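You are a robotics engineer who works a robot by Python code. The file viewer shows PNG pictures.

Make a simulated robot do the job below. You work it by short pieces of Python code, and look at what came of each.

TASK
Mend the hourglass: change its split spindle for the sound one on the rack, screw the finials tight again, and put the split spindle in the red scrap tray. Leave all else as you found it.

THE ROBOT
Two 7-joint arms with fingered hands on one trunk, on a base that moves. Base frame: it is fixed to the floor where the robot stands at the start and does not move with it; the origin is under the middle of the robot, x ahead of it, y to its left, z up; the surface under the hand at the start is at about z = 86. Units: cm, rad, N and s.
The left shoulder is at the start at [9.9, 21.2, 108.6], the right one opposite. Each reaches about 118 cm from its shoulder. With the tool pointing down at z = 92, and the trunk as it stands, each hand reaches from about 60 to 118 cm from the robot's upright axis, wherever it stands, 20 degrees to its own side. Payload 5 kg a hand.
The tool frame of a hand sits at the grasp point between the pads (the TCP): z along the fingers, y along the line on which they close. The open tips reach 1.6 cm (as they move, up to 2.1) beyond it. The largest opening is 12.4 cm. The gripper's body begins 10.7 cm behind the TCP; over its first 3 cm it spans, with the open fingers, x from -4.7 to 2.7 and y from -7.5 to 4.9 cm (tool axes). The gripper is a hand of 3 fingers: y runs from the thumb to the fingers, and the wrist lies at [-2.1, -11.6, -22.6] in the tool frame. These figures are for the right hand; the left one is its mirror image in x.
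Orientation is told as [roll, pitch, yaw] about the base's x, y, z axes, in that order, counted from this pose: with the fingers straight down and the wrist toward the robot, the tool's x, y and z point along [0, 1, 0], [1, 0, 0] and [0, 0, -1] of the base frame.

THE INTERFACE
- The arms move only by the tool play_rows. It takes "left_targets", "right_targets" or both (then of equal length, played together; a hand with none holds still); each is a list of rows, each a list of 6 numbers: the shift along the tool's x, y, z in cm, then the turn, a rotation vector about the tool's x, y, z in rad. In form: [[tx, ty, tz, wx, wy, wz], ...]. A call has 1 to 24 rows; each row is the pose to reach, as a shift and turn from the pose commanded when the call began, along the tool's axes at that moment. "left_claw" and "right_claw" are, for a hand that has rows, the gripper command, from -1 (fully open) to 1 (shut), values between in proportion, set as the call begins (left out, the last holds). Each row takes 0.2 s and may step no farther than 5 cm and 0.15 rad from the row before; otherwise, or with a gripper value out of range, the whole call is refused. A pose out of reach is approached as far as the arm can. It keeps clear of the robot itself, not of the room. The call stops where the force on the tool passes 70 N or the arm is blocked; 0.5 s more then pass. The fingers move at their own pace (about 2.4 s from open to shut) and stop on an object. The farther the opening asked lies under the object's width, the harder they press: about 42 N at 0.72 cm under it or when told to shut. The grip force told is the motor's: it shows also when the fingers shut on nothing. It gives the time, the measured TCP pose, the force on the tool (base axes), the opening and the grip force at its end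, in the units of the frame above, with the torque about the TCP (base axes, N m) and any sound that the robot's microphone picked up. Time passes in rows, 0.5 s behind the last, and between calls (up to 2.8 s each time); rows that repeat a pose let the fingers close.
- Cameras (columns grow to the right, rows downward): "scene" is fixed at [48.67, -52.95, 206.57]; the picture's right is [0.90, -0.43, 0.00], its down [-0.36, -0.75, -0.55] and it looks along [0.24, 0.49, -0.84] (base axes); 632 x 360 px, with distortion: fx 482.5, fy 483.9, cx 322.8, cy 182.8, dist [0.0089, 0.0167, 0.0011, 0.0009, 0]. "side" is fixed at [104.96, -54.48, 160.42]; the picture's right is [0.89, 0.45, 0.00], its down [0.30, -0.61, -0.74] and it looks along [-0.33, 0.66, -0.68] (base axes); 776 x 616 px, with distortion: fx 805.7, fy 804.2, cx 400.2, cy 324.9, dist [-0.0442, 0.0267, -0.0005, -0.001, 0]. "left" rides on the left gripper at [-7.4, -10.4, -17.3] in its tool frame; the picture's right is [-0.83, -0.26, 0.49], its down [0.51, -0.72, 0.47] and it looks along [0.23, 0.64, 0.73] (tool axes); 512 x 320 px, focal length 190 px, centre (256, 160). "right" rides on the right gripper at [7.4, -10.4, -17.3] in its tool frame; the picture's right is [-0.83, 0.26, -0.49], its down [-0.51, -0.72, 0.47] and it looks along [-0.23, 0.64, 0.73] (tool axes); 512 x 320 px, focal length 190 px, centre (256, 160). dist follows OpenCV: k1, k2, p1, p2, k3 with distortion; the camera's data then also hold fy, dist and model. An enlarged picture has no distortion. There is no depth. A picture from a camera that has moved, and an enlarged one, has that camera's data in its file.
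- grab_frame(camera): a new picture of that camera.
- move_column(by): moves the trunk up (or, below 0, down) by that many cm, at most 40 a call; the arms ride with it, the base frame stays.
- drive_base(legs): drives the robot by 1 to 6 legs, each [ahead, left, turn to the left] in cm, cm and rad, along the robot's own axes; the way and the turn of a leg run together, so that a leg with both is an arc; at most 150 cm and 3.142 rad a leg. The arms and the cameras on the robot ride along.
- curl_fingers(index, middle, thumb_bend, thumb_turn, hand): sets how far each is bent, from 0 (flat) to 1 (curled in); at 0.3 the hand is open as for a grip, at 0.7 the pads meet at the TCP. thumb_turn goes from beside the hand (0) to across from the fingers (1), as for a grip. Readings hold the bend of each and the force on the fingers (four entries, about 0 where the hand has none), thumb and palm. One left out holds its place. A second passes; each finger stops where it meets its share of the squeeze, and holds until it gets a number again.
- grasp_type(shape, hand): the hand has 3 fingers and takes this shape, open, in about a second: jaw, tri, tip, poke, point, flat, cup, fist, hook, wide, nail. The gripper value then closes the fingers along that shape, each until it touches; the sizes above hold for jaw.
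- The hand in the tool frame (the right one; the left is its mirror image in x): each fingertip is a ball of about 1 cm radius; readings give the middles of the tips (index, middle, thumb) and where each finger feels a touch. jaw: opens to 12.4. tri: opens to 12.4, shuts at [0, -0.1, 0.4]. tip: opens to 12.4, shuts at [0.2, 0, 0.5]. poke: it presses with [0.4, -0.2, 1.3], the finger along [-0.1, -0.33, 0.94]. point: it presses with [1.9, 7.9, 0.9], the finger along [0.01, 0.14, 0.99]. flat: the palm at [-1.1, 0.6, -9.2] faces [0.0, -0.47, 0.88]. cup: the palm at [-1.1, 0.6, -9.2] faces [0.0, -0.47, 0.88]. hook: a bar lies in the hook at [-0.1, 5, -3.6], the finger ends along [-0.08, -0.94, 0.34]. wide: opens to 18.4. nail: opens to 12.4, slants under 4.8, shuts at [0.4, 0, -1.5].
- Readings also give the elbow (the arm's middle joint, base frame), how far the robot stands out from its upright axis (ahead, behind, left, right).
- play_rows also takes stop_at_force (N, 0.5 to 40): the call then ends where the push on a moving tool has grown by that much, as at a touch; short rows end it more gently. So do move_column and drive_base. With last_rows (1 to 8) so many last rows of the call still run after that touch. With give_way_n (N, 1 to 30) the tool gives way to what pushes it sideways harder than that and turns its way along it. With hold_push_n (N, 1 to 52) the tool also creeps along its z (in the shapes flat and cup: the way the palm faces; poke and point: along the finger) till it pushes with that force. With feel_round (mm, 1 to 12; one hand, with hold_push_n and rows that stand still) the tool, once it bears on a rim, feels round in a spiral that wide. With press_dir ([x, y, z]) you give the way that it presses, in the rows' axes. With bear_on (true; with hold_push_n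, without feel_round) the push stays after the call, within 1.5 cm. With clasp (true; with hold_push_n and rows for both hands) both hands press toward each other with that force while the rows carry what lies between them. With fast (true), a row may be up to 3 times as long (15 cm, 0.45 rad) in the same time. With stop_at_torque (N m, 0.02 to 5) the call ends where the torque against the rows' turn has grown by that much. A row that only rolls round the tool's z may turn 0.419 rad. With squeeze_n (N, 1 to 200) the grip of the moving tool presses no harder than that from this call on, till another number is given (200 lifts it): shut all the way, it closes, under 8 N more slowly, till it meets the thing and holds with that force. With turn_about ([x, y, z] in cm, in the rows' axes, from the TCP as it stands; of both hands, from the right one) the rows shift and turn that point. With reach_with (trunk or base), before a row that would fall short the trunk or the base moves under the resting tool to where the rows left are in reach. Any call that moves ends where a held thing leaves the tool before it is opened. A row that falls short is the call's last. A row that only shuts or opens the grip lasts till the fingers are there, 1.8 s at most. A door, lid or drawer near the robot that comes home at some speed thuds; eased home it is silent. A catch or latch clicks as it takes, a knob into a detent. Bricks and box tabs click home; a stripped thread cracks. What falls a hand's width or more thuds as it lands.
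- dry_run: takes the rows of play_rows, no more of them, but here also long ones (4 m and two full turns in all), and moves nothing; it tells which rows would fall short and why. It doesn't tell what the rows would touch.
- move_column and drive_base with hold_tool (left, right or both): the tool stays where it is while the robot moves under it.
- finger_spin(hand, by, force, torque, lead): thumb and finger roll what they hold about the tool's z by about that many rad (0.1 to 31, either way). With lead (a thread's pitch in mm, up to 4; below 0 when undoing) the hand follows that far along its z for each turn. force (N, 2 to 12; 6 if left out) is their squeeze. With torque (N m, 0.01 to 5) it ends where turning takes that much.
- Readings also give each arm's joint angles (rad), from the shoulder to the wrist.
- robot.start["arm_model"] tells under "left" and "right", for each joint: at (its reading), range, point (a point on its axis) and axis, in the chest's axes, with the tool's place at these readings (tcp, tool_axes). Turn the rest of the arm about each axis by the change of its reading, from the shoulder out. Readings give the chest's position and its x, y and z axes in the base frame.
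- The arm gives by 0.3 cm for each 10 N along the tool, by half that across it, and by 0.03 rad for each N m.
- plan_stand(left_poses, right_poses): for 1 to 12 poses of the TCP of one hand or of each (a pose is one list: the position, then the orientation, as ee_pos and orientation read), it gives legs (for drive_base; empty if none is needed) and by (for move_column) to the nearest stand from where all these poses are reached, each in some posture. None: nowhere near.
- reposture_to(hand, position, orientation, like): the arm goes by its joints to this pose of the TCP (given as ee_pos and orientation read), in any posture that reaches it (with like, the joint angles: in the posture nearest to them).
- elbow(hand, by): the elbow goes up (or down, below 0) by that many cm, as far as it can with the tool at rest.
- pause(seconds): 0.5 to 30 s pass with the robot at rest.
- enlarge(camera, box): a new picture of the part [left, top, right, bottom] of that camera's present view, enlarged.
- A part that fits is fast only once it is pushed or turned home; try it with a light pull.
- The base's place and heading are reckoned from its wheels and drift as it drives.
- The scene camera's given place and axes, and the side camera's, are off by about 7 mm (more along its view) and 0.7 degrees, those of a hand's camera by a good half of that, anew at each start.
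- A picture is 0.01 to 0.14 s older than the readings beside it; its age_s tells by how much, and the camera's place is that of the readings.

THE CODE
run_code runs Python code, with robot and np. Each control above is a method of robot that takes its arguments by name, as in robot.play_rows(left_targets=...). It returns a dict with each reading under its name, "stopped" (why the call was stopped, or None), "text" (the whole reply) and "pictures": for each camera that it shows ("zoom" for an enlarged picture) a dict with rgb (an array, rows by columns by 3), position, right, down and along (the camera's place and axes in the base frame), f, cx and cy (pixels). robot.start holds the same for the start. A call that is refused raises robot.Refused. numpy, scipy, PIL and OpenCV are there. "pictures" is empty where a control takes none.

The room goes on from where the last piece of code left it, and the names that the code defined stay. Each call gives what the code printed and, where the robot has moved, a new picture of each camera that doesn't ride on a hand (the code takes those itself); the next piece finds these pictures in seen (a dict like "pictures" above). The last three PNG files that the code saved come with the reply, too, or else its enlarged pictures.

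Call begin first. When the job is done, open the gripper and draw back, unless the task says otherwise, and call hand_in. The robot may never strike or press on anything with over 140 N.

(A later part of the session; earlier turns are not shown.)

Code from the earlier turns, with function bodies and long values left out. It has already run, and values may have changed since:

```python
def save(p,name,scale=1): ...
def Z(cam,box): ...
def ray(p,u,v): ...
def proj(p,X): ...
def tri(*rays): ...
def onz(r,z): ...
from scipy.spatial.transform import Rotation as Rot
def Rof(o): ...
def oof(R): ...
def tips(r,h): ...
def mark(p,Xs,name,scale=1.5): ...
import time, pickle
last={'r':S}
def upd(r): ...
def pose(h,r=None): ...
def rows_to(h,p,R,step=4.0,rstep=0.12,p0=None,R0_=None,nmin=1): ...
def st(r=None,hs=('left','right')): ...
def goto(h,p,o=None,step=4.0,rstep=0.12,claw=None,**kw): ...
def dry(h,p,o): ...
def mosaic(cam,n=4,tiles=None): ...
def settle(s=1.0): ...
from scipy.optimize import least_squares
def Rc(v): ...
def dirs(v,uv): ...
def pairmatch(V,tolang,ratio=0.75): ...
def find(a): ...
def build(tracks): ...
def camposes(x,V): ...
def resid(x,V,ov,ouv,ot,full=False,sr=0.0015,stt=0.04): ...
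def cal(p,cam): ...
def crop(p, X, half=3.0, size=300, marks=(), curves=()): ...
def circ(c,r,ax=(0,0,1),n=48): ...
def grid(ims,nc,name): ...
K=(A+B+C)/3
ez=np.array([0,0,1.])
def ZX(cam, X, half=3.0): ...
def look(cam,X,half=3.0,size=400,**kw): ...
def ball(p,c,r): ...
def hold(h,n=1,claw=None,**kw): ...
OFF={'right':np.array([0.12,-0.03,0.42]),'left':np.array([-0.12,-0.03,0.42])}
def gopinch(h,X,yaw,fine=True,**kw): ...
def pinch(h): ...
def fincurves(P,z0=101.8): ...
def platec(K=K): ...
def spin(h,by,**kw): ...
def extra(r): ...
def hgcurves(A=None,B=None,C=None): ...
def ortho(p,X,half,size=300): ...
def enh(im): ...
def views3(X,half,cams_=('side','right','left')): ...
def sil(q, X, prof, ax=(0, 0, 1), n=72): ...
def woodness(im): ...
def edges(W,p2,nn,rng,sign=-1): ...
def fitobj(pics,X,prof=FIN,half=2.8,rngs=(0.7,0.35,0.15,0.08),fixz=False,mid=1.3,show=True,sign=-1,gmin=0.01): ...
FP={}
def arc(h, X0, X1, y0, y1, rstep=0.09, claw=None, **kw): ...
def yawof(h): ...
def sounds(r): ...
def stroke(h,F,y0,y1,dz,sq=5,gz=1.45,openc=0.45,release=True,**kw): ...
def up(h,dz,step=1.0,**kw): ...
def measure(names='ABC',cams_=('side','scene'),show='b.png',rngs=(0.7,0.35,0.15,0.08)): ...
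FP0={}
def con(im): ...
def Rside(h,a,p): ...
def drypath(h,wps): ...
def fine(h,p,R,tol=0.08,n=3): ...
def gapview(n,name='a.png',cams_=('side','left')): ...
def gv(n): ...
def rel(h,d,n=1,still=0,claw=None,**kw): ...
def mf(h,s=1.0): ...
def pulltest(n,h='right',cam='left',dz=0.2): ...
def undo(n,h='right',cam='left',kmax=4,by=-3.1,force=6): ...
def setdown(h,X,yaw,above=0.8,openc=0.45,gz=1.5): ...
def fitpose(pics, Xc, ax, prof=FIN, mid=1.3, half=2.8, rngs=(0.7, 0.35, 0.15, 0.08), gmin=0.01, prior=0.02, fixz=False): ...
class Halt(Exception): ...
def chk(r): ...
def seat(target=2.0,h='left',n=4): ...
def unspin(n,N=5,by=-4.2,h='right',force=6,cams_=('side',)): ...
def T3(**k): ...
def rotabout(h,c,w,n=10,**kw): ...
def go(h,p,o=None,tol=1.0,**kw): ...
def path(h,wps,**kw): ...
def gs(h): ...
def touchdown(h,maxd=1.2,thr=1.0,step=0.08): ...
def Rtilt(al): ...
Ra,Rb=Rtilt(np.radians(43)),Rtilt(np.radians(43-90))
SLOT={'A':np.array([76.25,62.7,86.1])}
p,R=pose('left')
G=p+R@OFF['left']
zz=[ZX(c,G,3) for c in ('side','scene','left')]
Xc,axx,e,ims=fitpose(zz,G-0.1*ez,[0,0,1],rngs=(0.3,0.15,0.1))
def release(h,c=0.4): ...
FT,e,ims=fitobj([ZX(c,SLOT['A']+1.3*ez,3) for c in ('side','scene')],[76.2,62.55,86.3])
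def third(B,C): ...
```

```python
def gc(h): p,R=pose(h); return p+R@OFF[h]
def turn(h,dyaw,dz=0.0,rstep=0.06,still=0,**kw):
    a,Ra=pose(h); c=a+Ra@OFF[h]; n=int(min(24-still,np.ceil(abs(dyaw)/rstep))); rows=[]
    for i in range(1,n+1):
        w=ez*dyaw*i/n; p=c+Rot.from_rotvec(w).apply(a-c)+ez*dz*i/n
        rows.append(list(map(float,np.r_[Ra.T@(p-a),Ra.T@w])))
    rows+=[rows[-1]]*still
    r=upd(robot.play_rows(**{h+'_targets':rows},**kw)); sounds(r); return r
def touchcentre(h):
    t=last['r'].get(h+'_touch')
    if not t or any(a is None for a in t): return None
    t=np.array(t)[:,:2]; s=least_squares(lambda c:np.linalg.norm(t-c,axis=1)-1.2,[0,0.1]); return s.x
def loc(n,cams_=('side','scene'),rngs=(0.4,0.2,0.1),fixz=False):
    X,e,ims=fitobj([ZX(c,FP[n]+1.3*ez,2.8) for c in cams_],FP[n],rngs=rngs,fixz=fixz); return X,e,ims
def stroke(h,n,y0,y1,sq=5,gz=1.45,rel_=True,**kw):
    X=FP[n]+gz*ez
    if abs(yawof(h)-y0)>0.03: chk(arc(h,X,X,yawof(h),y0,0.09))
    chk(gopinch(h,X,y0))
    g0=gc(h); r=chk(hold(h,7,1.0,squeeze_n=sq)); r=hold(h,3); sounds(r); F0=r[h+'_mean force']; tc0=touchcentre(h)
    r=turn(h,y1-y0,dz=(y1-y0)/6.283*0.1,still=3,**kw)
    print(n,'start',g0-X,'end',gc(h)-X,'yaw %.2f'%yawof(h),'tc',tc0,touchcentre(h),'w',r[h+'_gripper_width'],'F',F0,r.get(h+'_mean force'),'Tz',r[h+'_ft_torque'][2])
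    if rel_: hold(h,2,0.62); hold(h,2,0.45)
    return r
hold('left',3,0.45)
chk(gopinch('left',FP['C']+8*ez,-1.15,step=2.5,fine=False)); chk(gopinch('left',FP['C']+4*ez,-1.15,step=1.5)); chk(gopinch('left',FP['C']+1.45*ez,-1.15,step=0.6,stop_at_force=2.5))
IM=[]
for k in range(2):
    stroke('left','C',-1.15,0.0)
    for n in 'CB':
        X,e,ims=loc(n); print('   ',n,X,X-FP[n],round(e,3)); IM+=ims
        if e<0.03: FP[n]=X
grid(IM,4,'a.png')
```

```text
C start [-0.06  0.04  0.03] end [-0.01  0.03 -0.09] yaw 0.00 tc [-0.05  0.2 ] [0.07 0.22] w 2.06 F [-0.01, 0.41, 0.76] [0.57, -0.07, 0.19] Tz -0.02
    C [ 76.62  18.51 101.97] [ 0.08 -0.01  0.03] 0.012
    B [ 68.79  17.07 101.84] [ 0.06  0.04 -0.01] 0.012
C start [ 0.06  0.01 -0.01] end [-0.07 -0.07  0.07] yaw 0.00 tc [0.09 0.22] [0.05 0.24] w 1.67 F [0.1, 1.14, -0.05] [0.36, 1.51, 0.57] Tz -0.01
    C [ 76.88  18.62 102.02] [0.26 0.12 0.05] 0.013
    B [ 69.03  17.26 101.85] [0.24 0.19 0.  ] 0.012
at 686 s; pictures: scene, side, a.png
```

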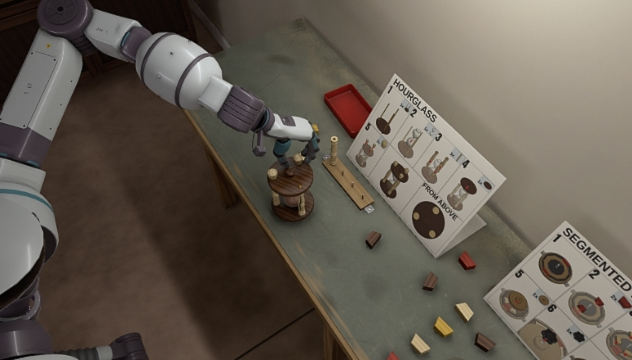

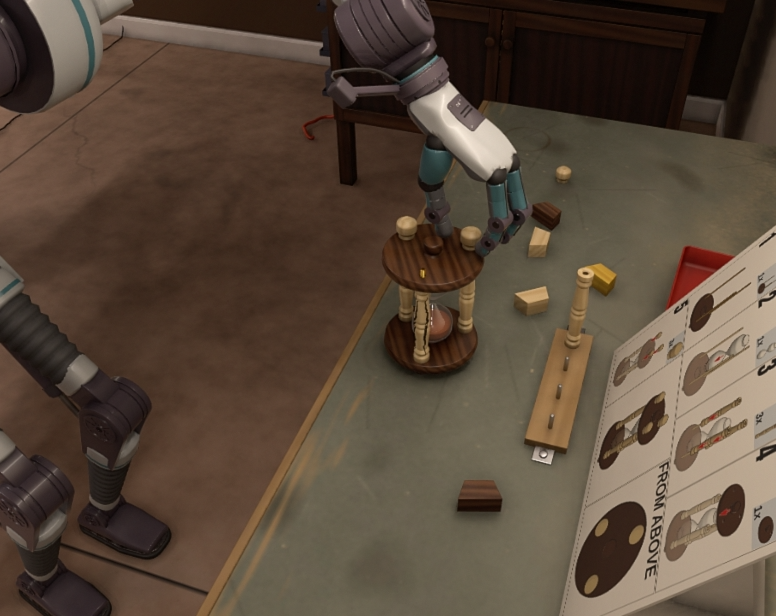

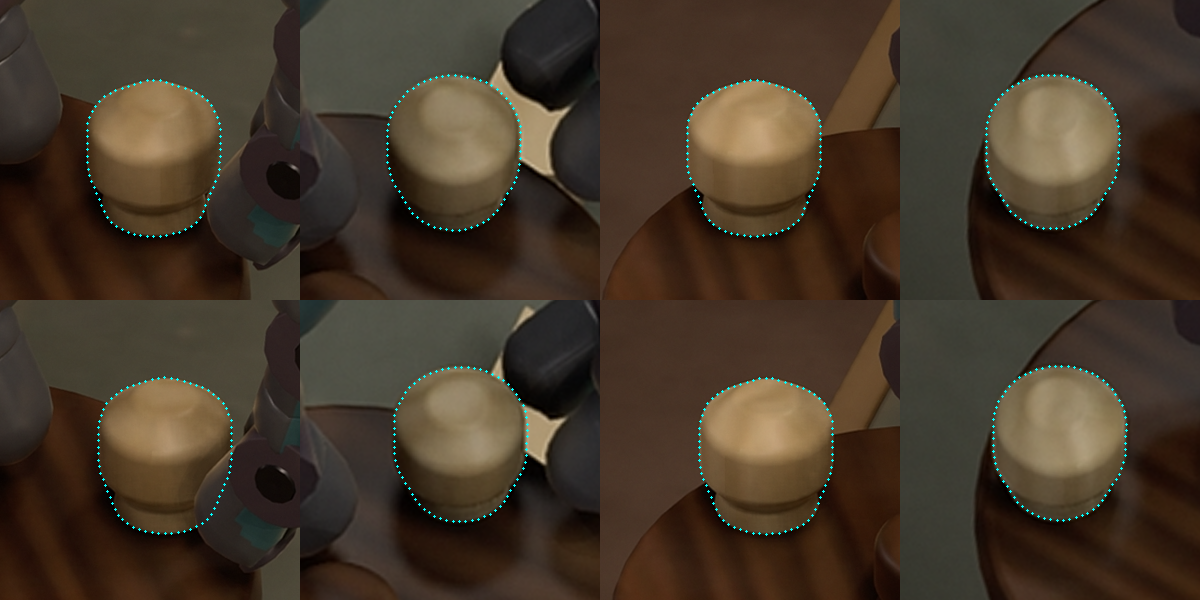

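```python
def runs(h,n,y0,y1,N,zstop=None,others='B',cams_=('side','scene'),**kw):
    IM=[]
    try:
        for k in range(N):
            stroke(h,n,y0,y1,**kw)
            X,e,ims=loc(n,cams_); print('      ->',X,X-FP[n],round(e,3)); IM.append(ims[0])
            if e>0.035 or np.linalg.norm((X-FP[n])[:2])>0.45: raise Halt('check the finial')
            FP[n]=X
            if zstop and ((y1>y0 and X[2]>=zstop) or (y1<y0 and X[2]<=zstop)): break
    finally:
        for m in others:
            X,e,ims=loc(m,rngs=(0.9,0.6,0.3,0.15,0.1)); print('   ',m,X,X-FP[m],round(e,3)); IM+=ims
            if e<0.03: FP[m]=X
        if IM: grid(IM,5,'a.png')
t=time.time(); runs('left','C',-1.15,0.0,8,zstop=102.14); print(time.time()-t)
```

```text
C start [ 0.02 -0.04  0.17] end [ 0.12 -0.1   0.14] yaw -0.00 tc [0.07 0.12] [-0.09  0.19] w 1.66 F [-0.13, 1.69, 0.55] [0.02, 0.08, -0.13] Tz 0.01
      -> [ 77.04  18.56 102.  ] [ 0.16 -0.06 -0.02] 0.013
C start [ 0.05 -0.04 -0.05] end [ 0.09  0.05 -0.06] yaw 0.01 tc [-0.01  0.21] [0.07 0.36] w 1.41 F [0.65, 0.95, 0.59] [0.89, 1.07, 0.6] Tz -0.03
      -> [ 77.32  18.58 102.04] [0.28 0.01 0.04] 0.014
C start [ 0.1   0.12 -0.03] end [ 0.1   0.16 -0.07] yaw -0.01 tc [-0.21  0.15] [-0.11  0.14] w 1.77 F [-0.21, -0.98, 0.45] [0.59, 1.07, 0.2] Tz -0.02
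      -> [ 77.43  18.65 102.05] [0.11 0.08 0.01] 0.013
C start [-0.12  0.12 -0.07] end [-0.06  0.23  0.15] yaw -0.00 tc [-0.06  0.14] [-0.09  0.18] w 1.45 F [-0.45, 0.21, -0.05] [0.37, 0.64, 0.31] Tz -0.05
      -> [ 77.52  18.79 102.07] [0.09 0.14 0.02] 0.015
C start [-0.04  0.   -0.06] end [ 0.01  0.02 -0.12] yaw 0.01 tc [ 0.06 -0.05] [ 0.3 -0. ] w 1.55 F [-0.05, -0.92, -0.02] [1.05, 1.09, 0.14] Tz -0.02
      -> [ 77.49  19.03 102.07] [-0.02  0.24  0.  ] 0.014
C start [-0.05  0.01 -0.03] end [ 0.03 -0.1   0.03] yaw 0.00 tc [0.13 0.14] [0.1  0.15] w 1.33 F [-0.55, -0.4, 0.06] [0.17, -0.14, -0.1] Tz -0.01
      -> [ 77.53  19.08 102.1 ] [0.03 0.05 0.02] 0.013
C start [ 0.13  0.03 -0.17] end [ 0.19 -0.07 -0.03] yaw 0.01 tc [-0.08  0.16] [-0.07  0.17] w 1.19 F [-0.28, 0.19, 0.7] [0.04, 0.76, -0.44] Tz -0.01
      -> [ 77.77  18.99 102.12] [ 0.25 -0.09  0.02] 0.019
C start [ 0.09 -0.1  -0.06] end [ 0.22 -0.06 -0.15] yaw -0.00 tc [-0.    0.07] [0.14 0.17] w 1.47 F [0.29, 1.2, -0.35] [0.78, 0.65, 0.43] Tz -0.01
      -> [ 77.98  19.07 102.13] [0.21 0.08 0.01] 0.019
    B [ 70.14  17.69 101.85] [1.11 0.42 0.  ] 0.012
341.98102355003357
at 832 s; pictures: scene, side, a.png
```

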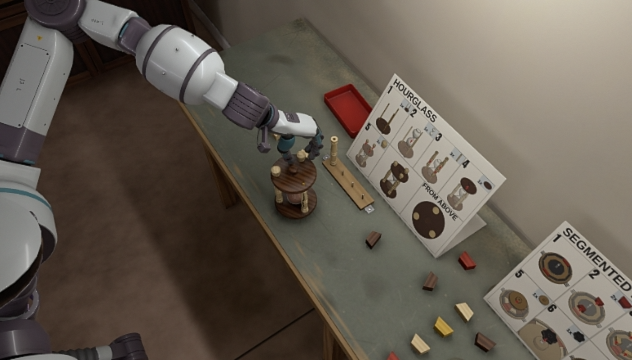

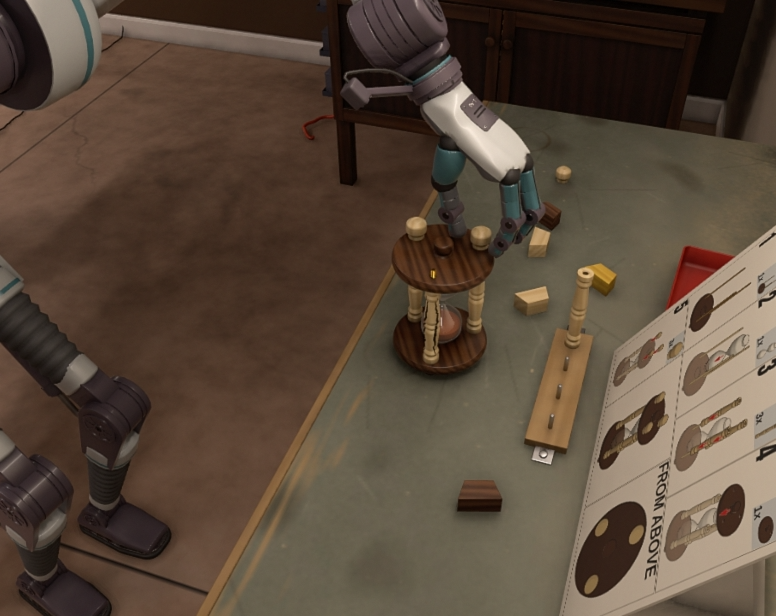

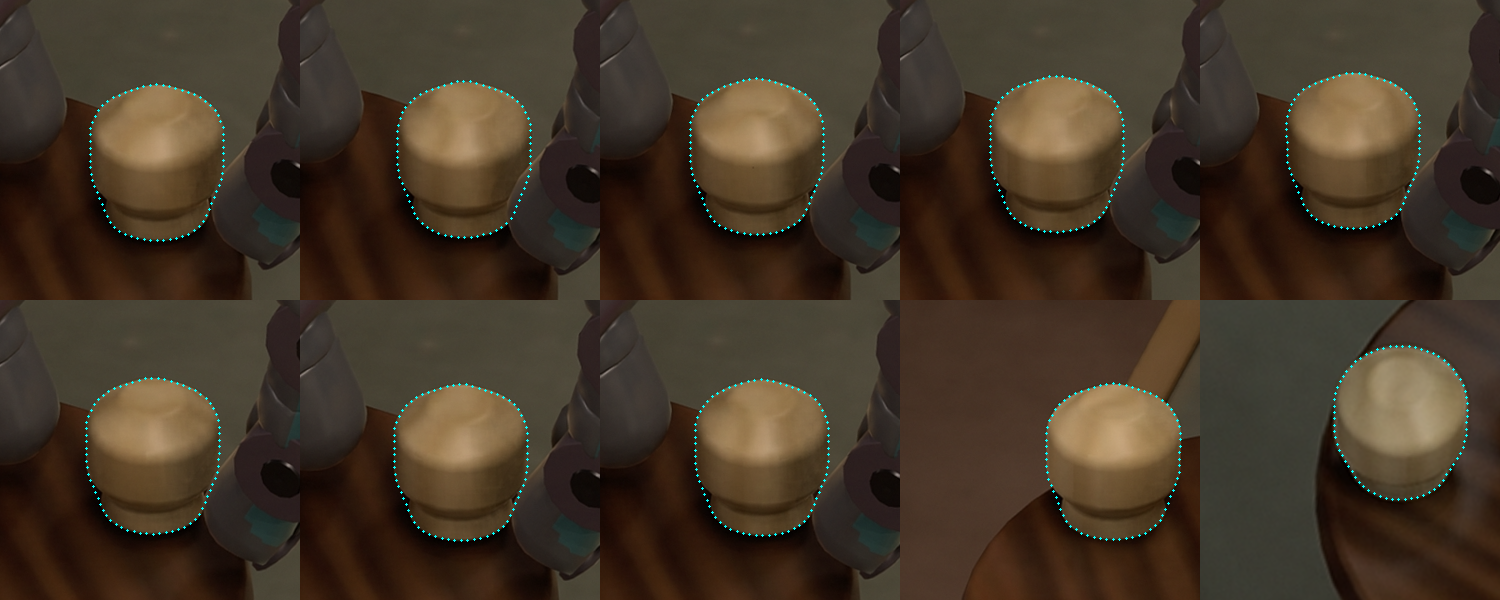

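```python
BIAS=np.array([-0.14,-0.1,0])
def stroke(h,n,y0,y1,sq=5,gz=1.45,rel_=True,**kw):
    X=FP[n]+gz*ez+BIAS
    if abs(yawof(h)-y0)>0.03: chk(arc(h,X,X,yawof(h),y0,0.1))
    p=X-Rof([0,0,y0])@OFF[h]
    for i in range(2):
        if np.linalg.norm(gc(h)-X)>0.12: chk(goto(h,p,[0,0,y0]))
    g0=gc(h); r=chk(hold(h,8,1.0,squeeze_n=sq)); sounds(r); F0=r[h+'_wrist_force']; tc0=touchcentre(h)
    r=turn(h,y1-y0,dz=(y1-y0)/6.283*0.1,still=3,**kw)
    print(n,'start',g0-X,'end',gc(h)-X,'yaw %.2f'%yawof(h),'tc',tc0,touchcentre(h),'w',r[h+'_gripper_width'],'F',r.get(h+'_mean force'),'Tz',r[h+'_ft_torque'][2])
    if rel_: hold(h,2,0.62); hold(h,2,0.45)
    return r
t=time.time(); runs('left','C',-1.2,0.0,5); print(time.time()-t)
```

```text
C start [-0.07 -0.07  0.05] end [ 0.06 -0.15  0.15] yaw 0.00 tc [0.23 0.06] [0.26 0.11] w 1.52 F [0.74, 1.1, 0.9] Tz -0.06
      -> [ 77.92  19.29 102.16] [-0.06  0.22  0.03] 0.02
C start [-0.13  0.05  0.18] end [0.01 0.19 0.06] yaw 0.00 tc [0.22 0.11] [0.19 0.07] w 1.57 F [1.22, 0.78, 0.15] Tz 0.01
      -> [ 77.89  19.52 102.18] [-0.03  0.23  0.02] 0.02
C start [-0.02 -0.22 -0.06] end [-0.   -0.29  0.11] yaw -0.00 tc [ 0.25 -0.07] [ 0.43 -0.14] w 1.31 F [0.99, 0.79, 0.72] Tz 0.03
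      -> [ 77.68  19.93 102.17] [-0.21  0.41 -0.02] 0.017
    B [ 70.19  17.24 101.84] [ 0.05 -0.45 -0.01] 0.012
Traceback (most recent call last):
  File "code68", line 13, in <module>
    t=time.time(); runs('left','C',-1.2,0.0,5); print(time.time()-t)
                   ~~~~^^^^^^^^^^^^^^^^^^^^^^^
  File "code67", line 7, in runs
    if e>0.035 or np.linalg.norm((X-FP[n])[:2])>0.45: raise Halt('check the finial')
                                                      ^^^^^^^^^^^^^^^^^^^^^^^^^^^^^^
Halt: check the finial
at 873 s; pictures: scene, side, a.png
```

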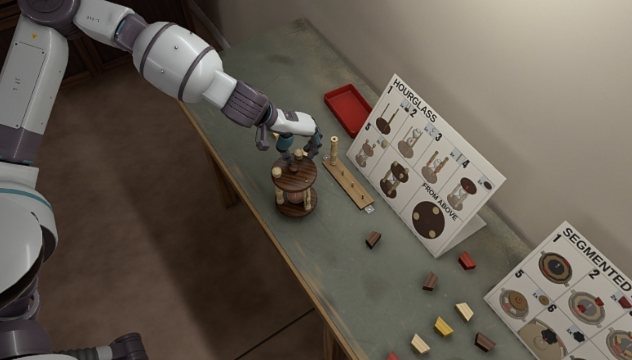

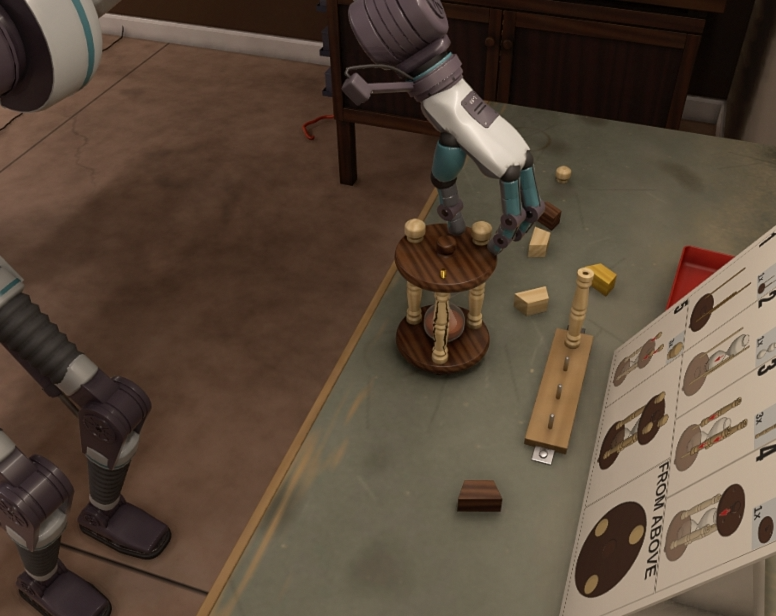

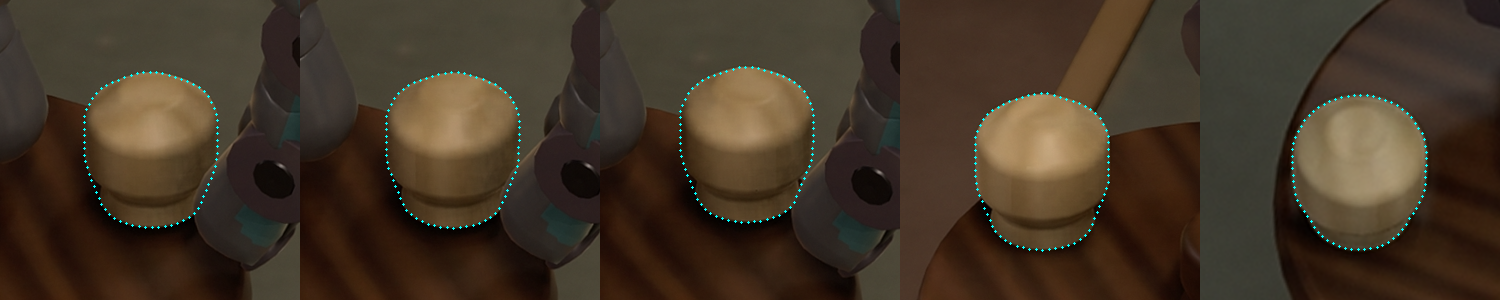

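```python
BIAS=np.zeros(3)
FP['C']=np.array([77.68,19.93,102.17]); FP['A']=third(FP['B'],FP['C'])
def pull(h,n,yaw,dz=0.3,gz=1.45):
    chk(gopinch(h,FP[n]+gz*ez,yaw)); chk(hold(h,8,1.0,squeeze_n=5)); f0=mf(h); print('tc',touchcentre(h),last['r'][h+'_gripper_width'])
    i0=look('side',FP[n]+0.6*ez,2.2,400)['im']
    rel(h,[0,0,dz],3,1); f1=mf(h); i1=look('side',FP[n]+0.6*ez,2.2,400)['im']; print('pull',f0,f1)
    return [i0,i1],f1-f0
ims,df=pull('left','C',-0.1)
grid(ims,2,'a.png')
```

```text
tc [0.11 0.23] 1.53
pull [-1.23 -0.43  0.17] [-0.35 -0.29 -3.66]
at 883 s; pictures: scene, side, a.png
```

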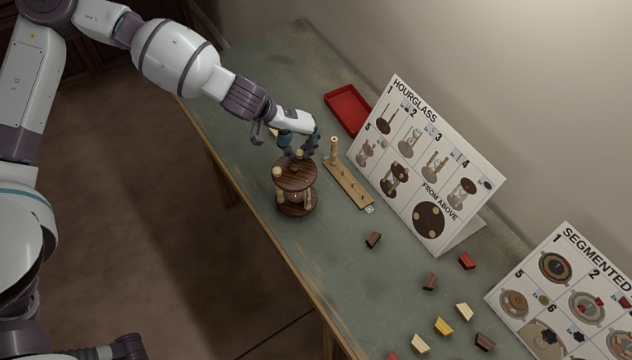

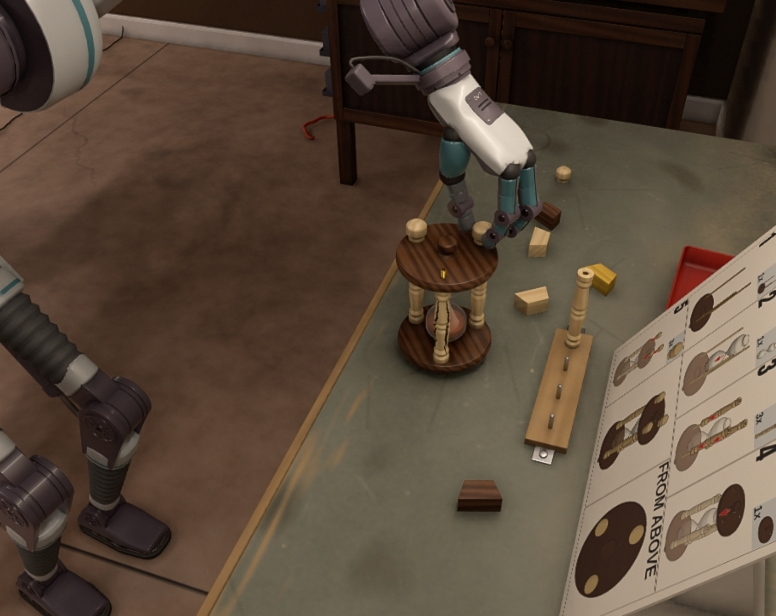

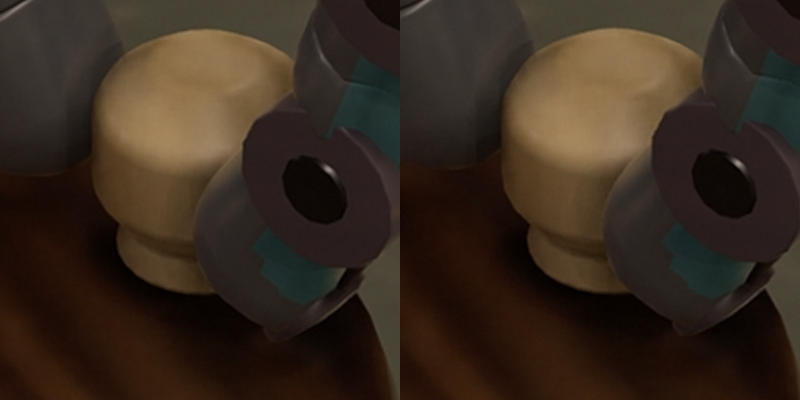

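```python
rel('left',[0,0,-0.27],2,1); hold('left',2,0.62); hold('left',2,0.45)
def finish(h,n,y0,y1,N=4,cams_=('side','scene')):
    X,e,ims=loc(n,cams_); print(X,e); FP[n]=X; IM=[]
    for k in range(N):
        r=stroke(h,n,y0,y1,rel_=False); f0=mf(h,0.8)
        rel(h,[0,0,0.25],2,1); f1=mf(h,0.8); print('   pull',f1-f0)
        IM.append(look('side',FP[n]+0.6*ez,2.2,300)['im'])
        if f1[2]>-0.8: grid(IM,4,'a.png'); print('free?'); return True
        rel(h,[0,0,-0.23],2,1); hold(h,2,0.62); hold(h,2,0.45)
        X,e,ims=loc(n,cams_); print('      ->',X,X-FP[n],round(e,3))
        if e>0.035 or np.linalg.norm((X-FP[n])[:2])>0.6: grid(IM+ims,4,'a.png'); raise Halt('check')
        FP[n]=X
    grid(IM,4,'a.png'); return False
finish('left','C',-1.1,0.05)
```

```text
[ 77.94  20.05 102.19] 0.019453068498561522
C start [-0.01 -0.1   0.07] end [ 0.   -0.1   0.16] yaw 0.05 tc [0.03 0.01] [0.08 0.  ] w 1.6 F [0.98, 1.64, 1.68] Tz -0.02
   pull [-0.93 -1.51 -4.21]
      -> [ 77.96  20.19 102.2 ] [0.01 0.14 0.01] 0.018
C start [ 0.07 -0.16  0.11] end [ 0.09 -0.02  0.22] yaw 0.05 tc [ 0.03 -0.05] [-0.02 -0.17] w 1.57 F [0.11, 1.97, 1.23] Tz 0.02
   pull [-1.08 -1.11 -3.16]
      -> [ 77.98  20.35 102.2 ] [ 0.03  0.17 -0.  ] 0.017
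C start [-0.05  0.01 -0.02] end [-0.1  -0.03  0.01] yaw 0.06 tc [0.13 0.09] [0.16 0.03] w 1.76 F [0.03, 0.23, 0.14] Tz -0.01
   pull [-1.03 -0.16 -2.83]
      -> [ 77.91  20.58 102.23] [-0.07  0.22  0.03] 0.02
C start [-0.11 -0.12  0.2 ] end [ 0.12 -0.06  0.14] yaw 0.05 tc [-0.01  0.05] [-0.16  0.05] w 1.71 F [0.42, 1.4, 1.17] Tz -0.04
   pull [-1.33 -1.61 -4.6 ]
      -> [ 78.07  20.64 102.23] [0.16 0.06 0.01] 0.019
at 952 s; pictures: scene, side, a.png
```

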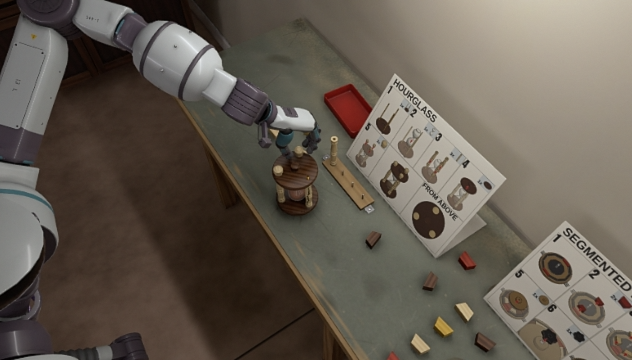

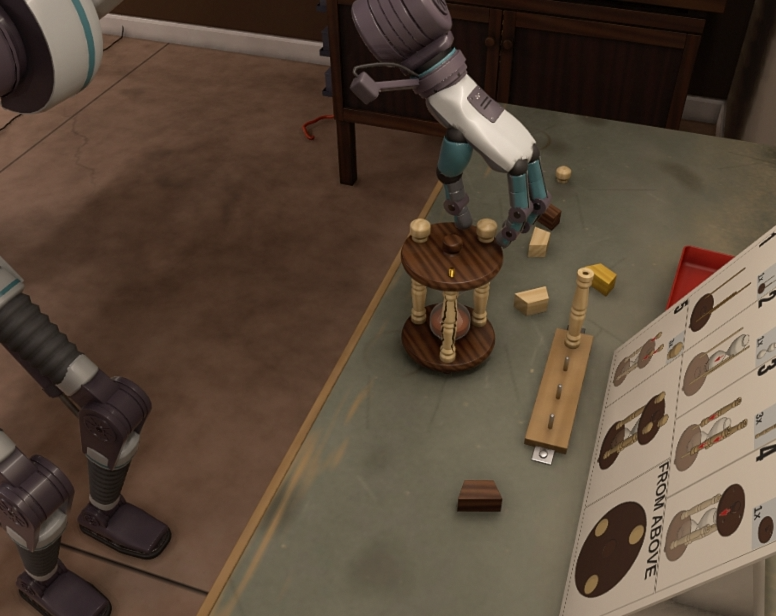

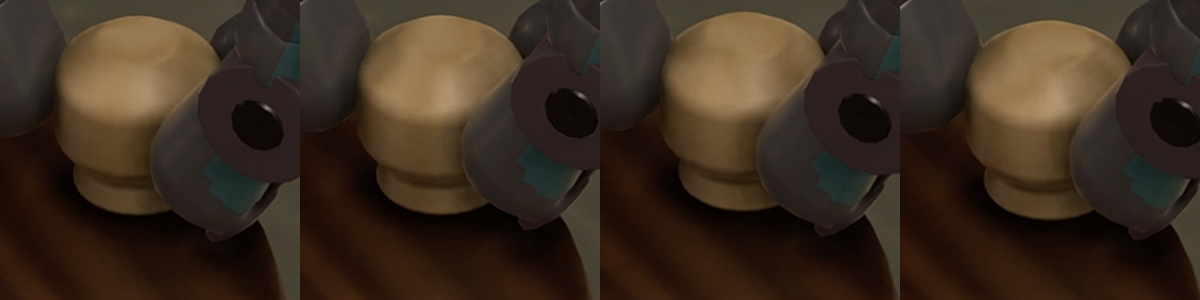

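```python
up('left',7,step=1.5); go('left',[74,30,113],[0,0,-0.4]); settle()
FP['B']=np.array([70.9,17.3,101.85])
def pose_hg(names='BC'):
    IM=[]
    for n in names:
        X,e,ims=loc(n,rngs=(0.9,0.6,0.3,0.15,0.1)); print(n,X,round(e,3)); FP[n]=X; IM+=ims
    grid(IM,4,'b.png')
    if names=='BC': FP['A']=third(FP['B'],FP['C'])
    Kn=sum(FP.values())/3*[1,1,0]; ang=np.arctan2(*(FP['C']-FP['B'])[1::-1])
    print('K',Kn,'turned from start %.1f deg'%np.degrees(ang-np.arctan2(*(FP0['C']-FP0['B'])[1::-1])),'moved',Kn-K)
    return Kn,ang
ang0=np.arctan2(*(FP0['C']-FP0['B'])[1::-1])
Kn,ang=pose_hg()
```

```text
B [ 70.72  17.56 101.84] 0.012
C [ 78.06  20.63 102.24] 0.013
K [75.28 16.98  0.  ] turned from start 28.4 deg moved [1.25 2.51 0.  ]
at 956 s; pictures: scene, side, b.png
```

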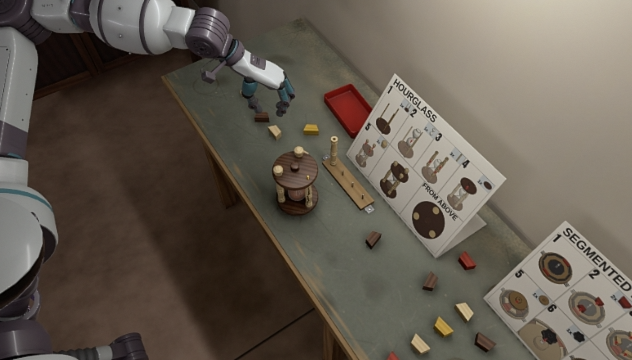

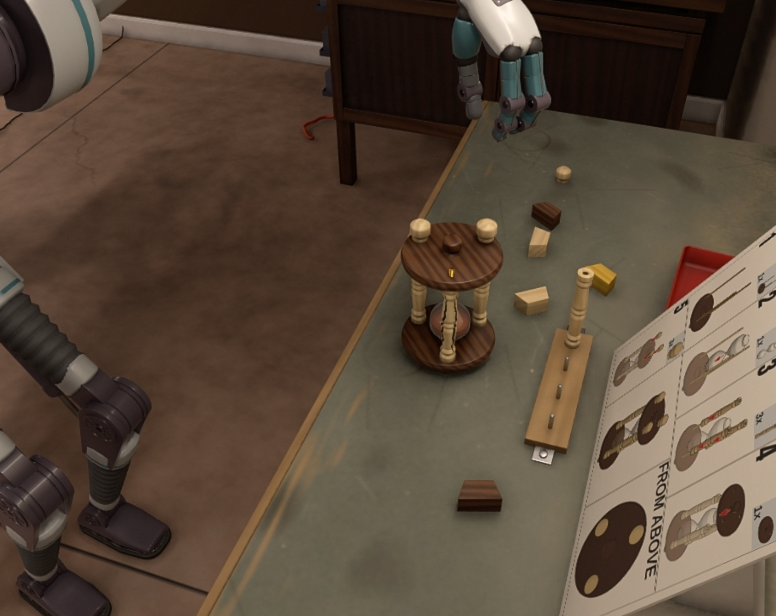

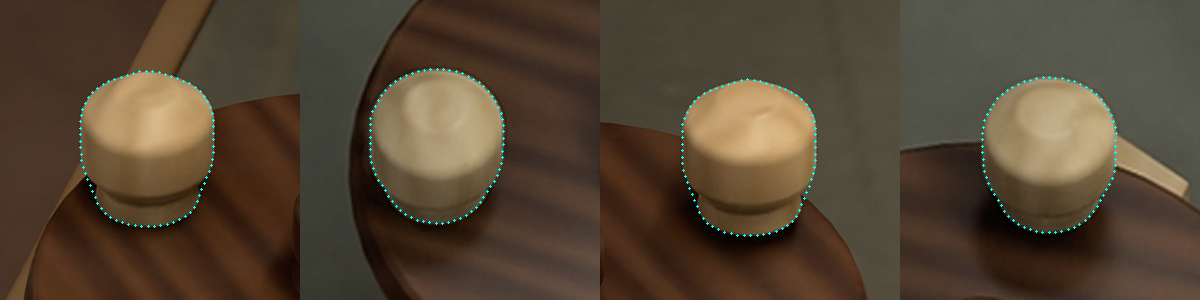

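```python
yk=ang-np.pi/2; KG=Kn+103.05*ez
hold('left',3,0.5)
chk(gopinch('left',KG+7*ez,yk,step=2,fine=False)); chk(gopinch('left',KG+3*ez,yk,step=1.5)); chk(gopinch('left',KG,yk,step=0.5,stop_at_force=2.5)); print(mf('left'))
ims=[look(c,KG,6,500) for c in ('side','left')]
chk(hold('left',8,1.0,squeeze_n=14)); print(mf('left'),touchcentre('left'),last['r'].get('left_touch')); gs('left')
ims+=[look('side',KG,6,500)]
grid(ims,3,'a.png')
```

```text
[ 0.07 -0.06  0.3 ]
[ 0.29 -0.78  2.91] None None
  grip 0.0 [[-1.21, 0.66, 0.49], [1.15, 0.52, 0.52], [-0.12, -0.98, 0.32]] [0.0, 0.1, 0.0, 0.0, 0.0, 0.0]
at 973 s; pictures: scene, side, a.png
```

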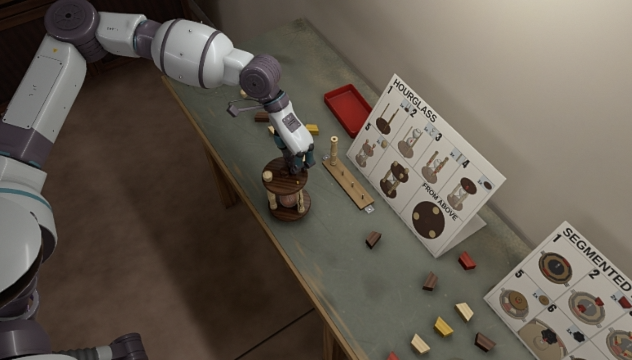

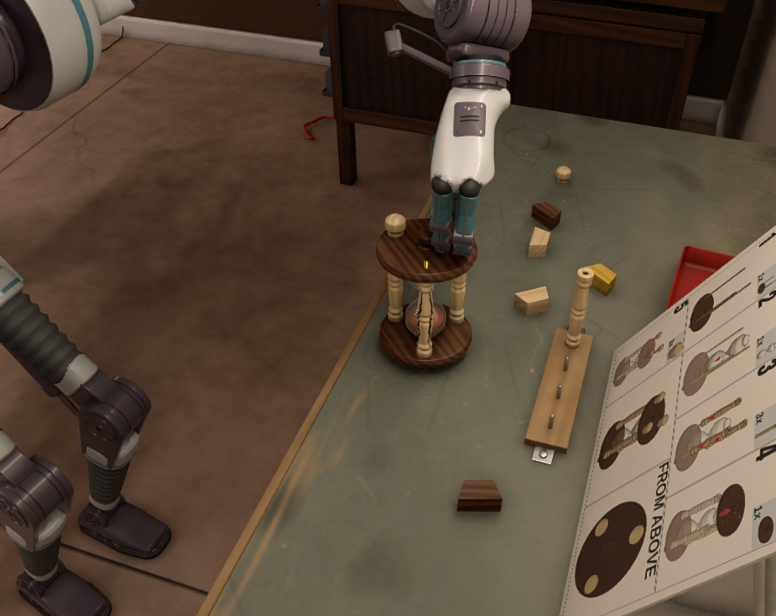

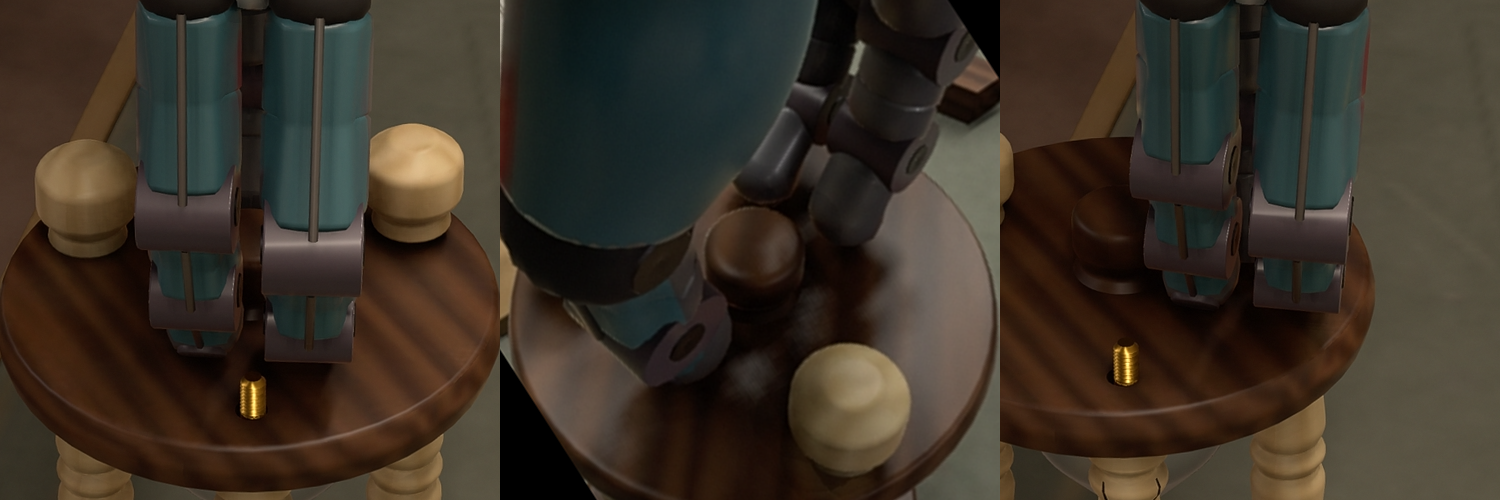

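```python
Kc=np.array([72.5,16,95]); print(mf('left'),tips(last['r'],'left'))
Q={c:look(c,Kc,12,700) for c in ('side','left','scene','right')}
grid(list(Q.values()),2,'a.png')
```

```text
[-0.26 -1.3   0.69] [[ 74.29  16.04 102.94]
 [ 76.6   17.15 103.09]
 [ 74.97  17.52 103.3 ]]
at 975 s; pictures: scene, side, a.png
```

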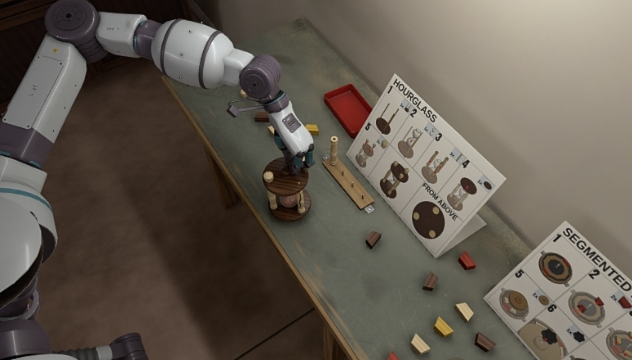

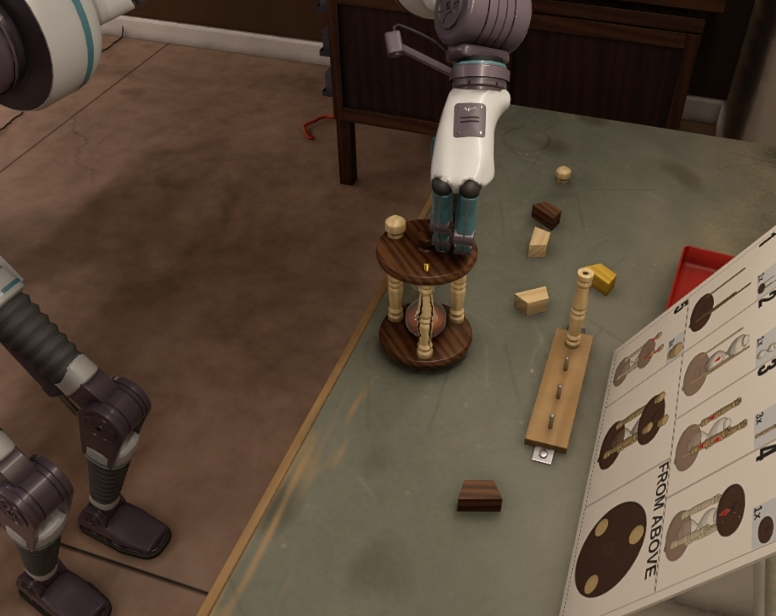

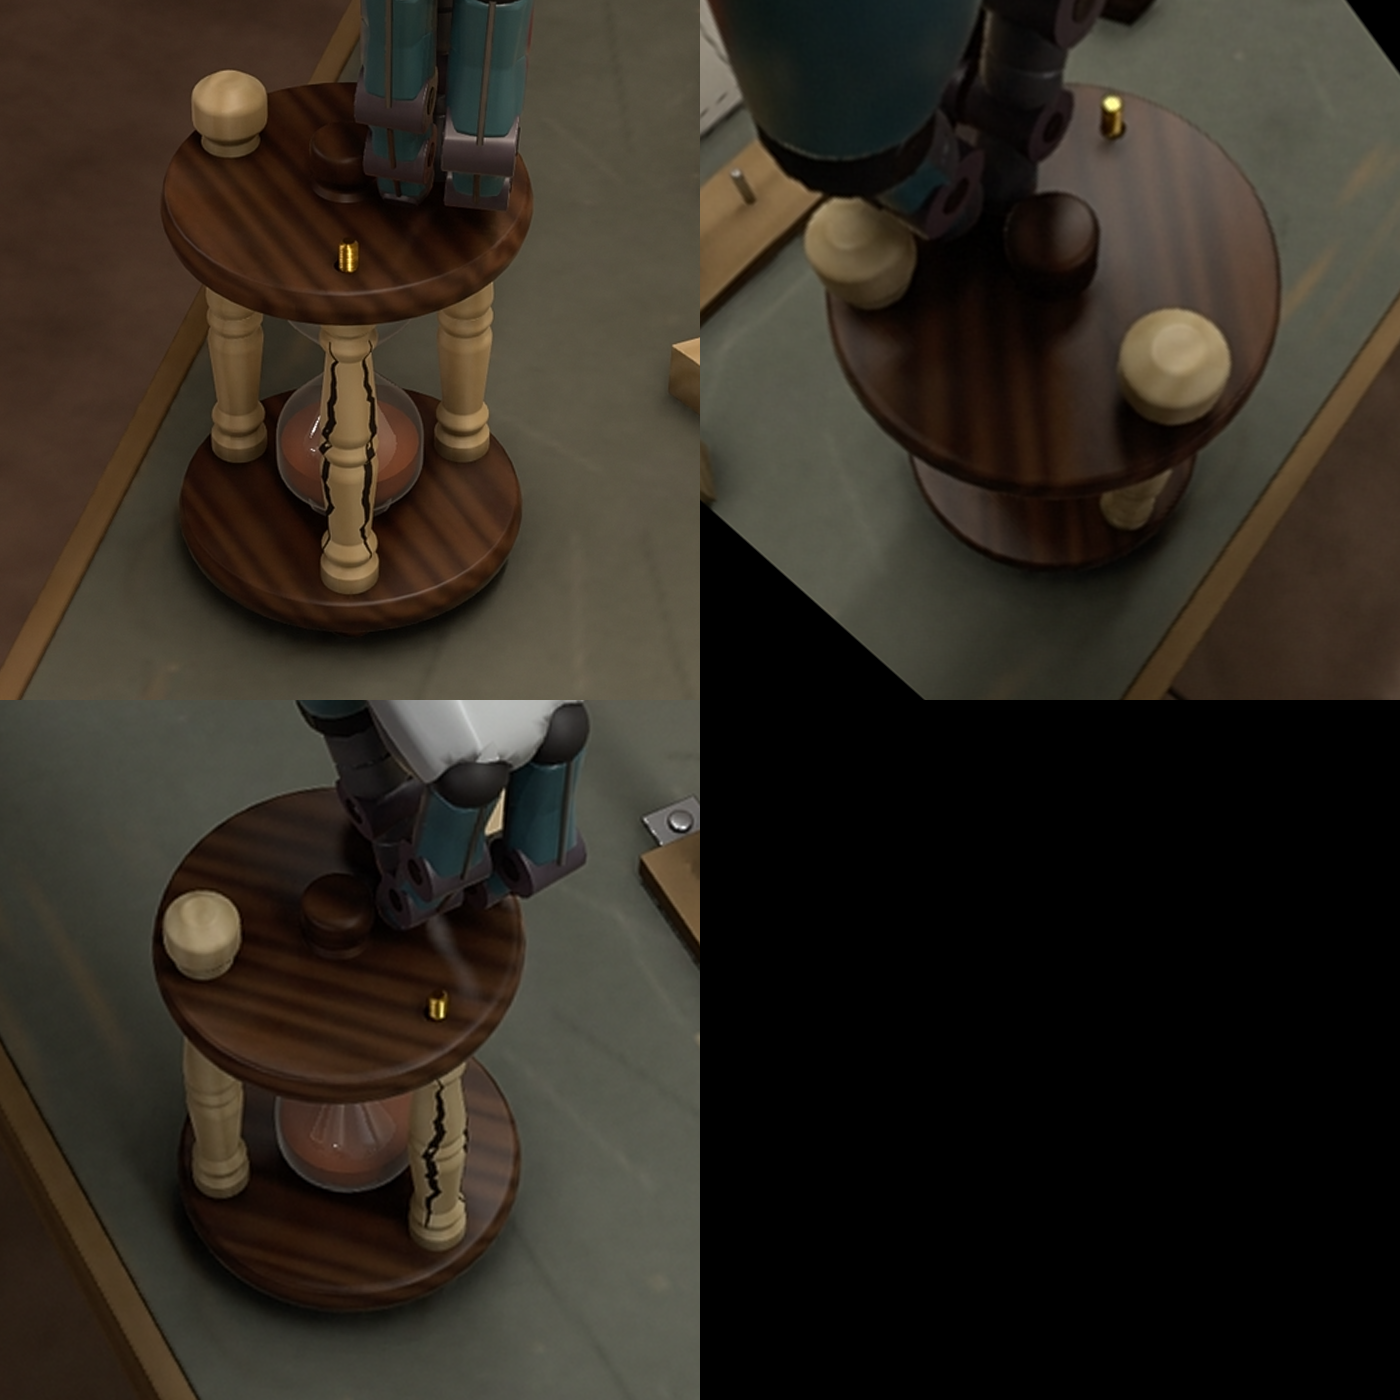

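```python
rel('left',[0.45,-0.85,0.15],12,2); print(mf('left'))
rel('left',[0.1,-0.1,0.6],4,1); print(mf('left'))
rel('left',[0,0,7],10,1); hold('left',5,0.45); go('left',[74,30,113],[0,0,-0.4]); settle()
FP['B']=np.array([67.8,16.6,101.85]);FP['C']=np.array([75.2,19.5,102.24])
Kn,ang=pose_hg()
grid([look(c,Kn+95*ez,12,700) for c in ('side','scene')],2,'a.png')
```

```text
STOPPED: stopped in row 2 (left hand): the held thing left the tool; the commanded pose is now the measured one
   >> ['stopped in row 2 (left hand): the held thing left the tool; the commanded pose is now the measured one']
[-0.08 -0.84  0.77]
[ 0.04 -0.72  0.53]
B [ 67.91  16.42 101.83] 0.011
C [ 75.18  19.68 102.24] 0.012
K [72.48 15.95  0.  ] turned from start 29.8 deg moved [-1.55  1.49  0.  ]
at 986 s; pictures: scene, side, b.png, a.png
```

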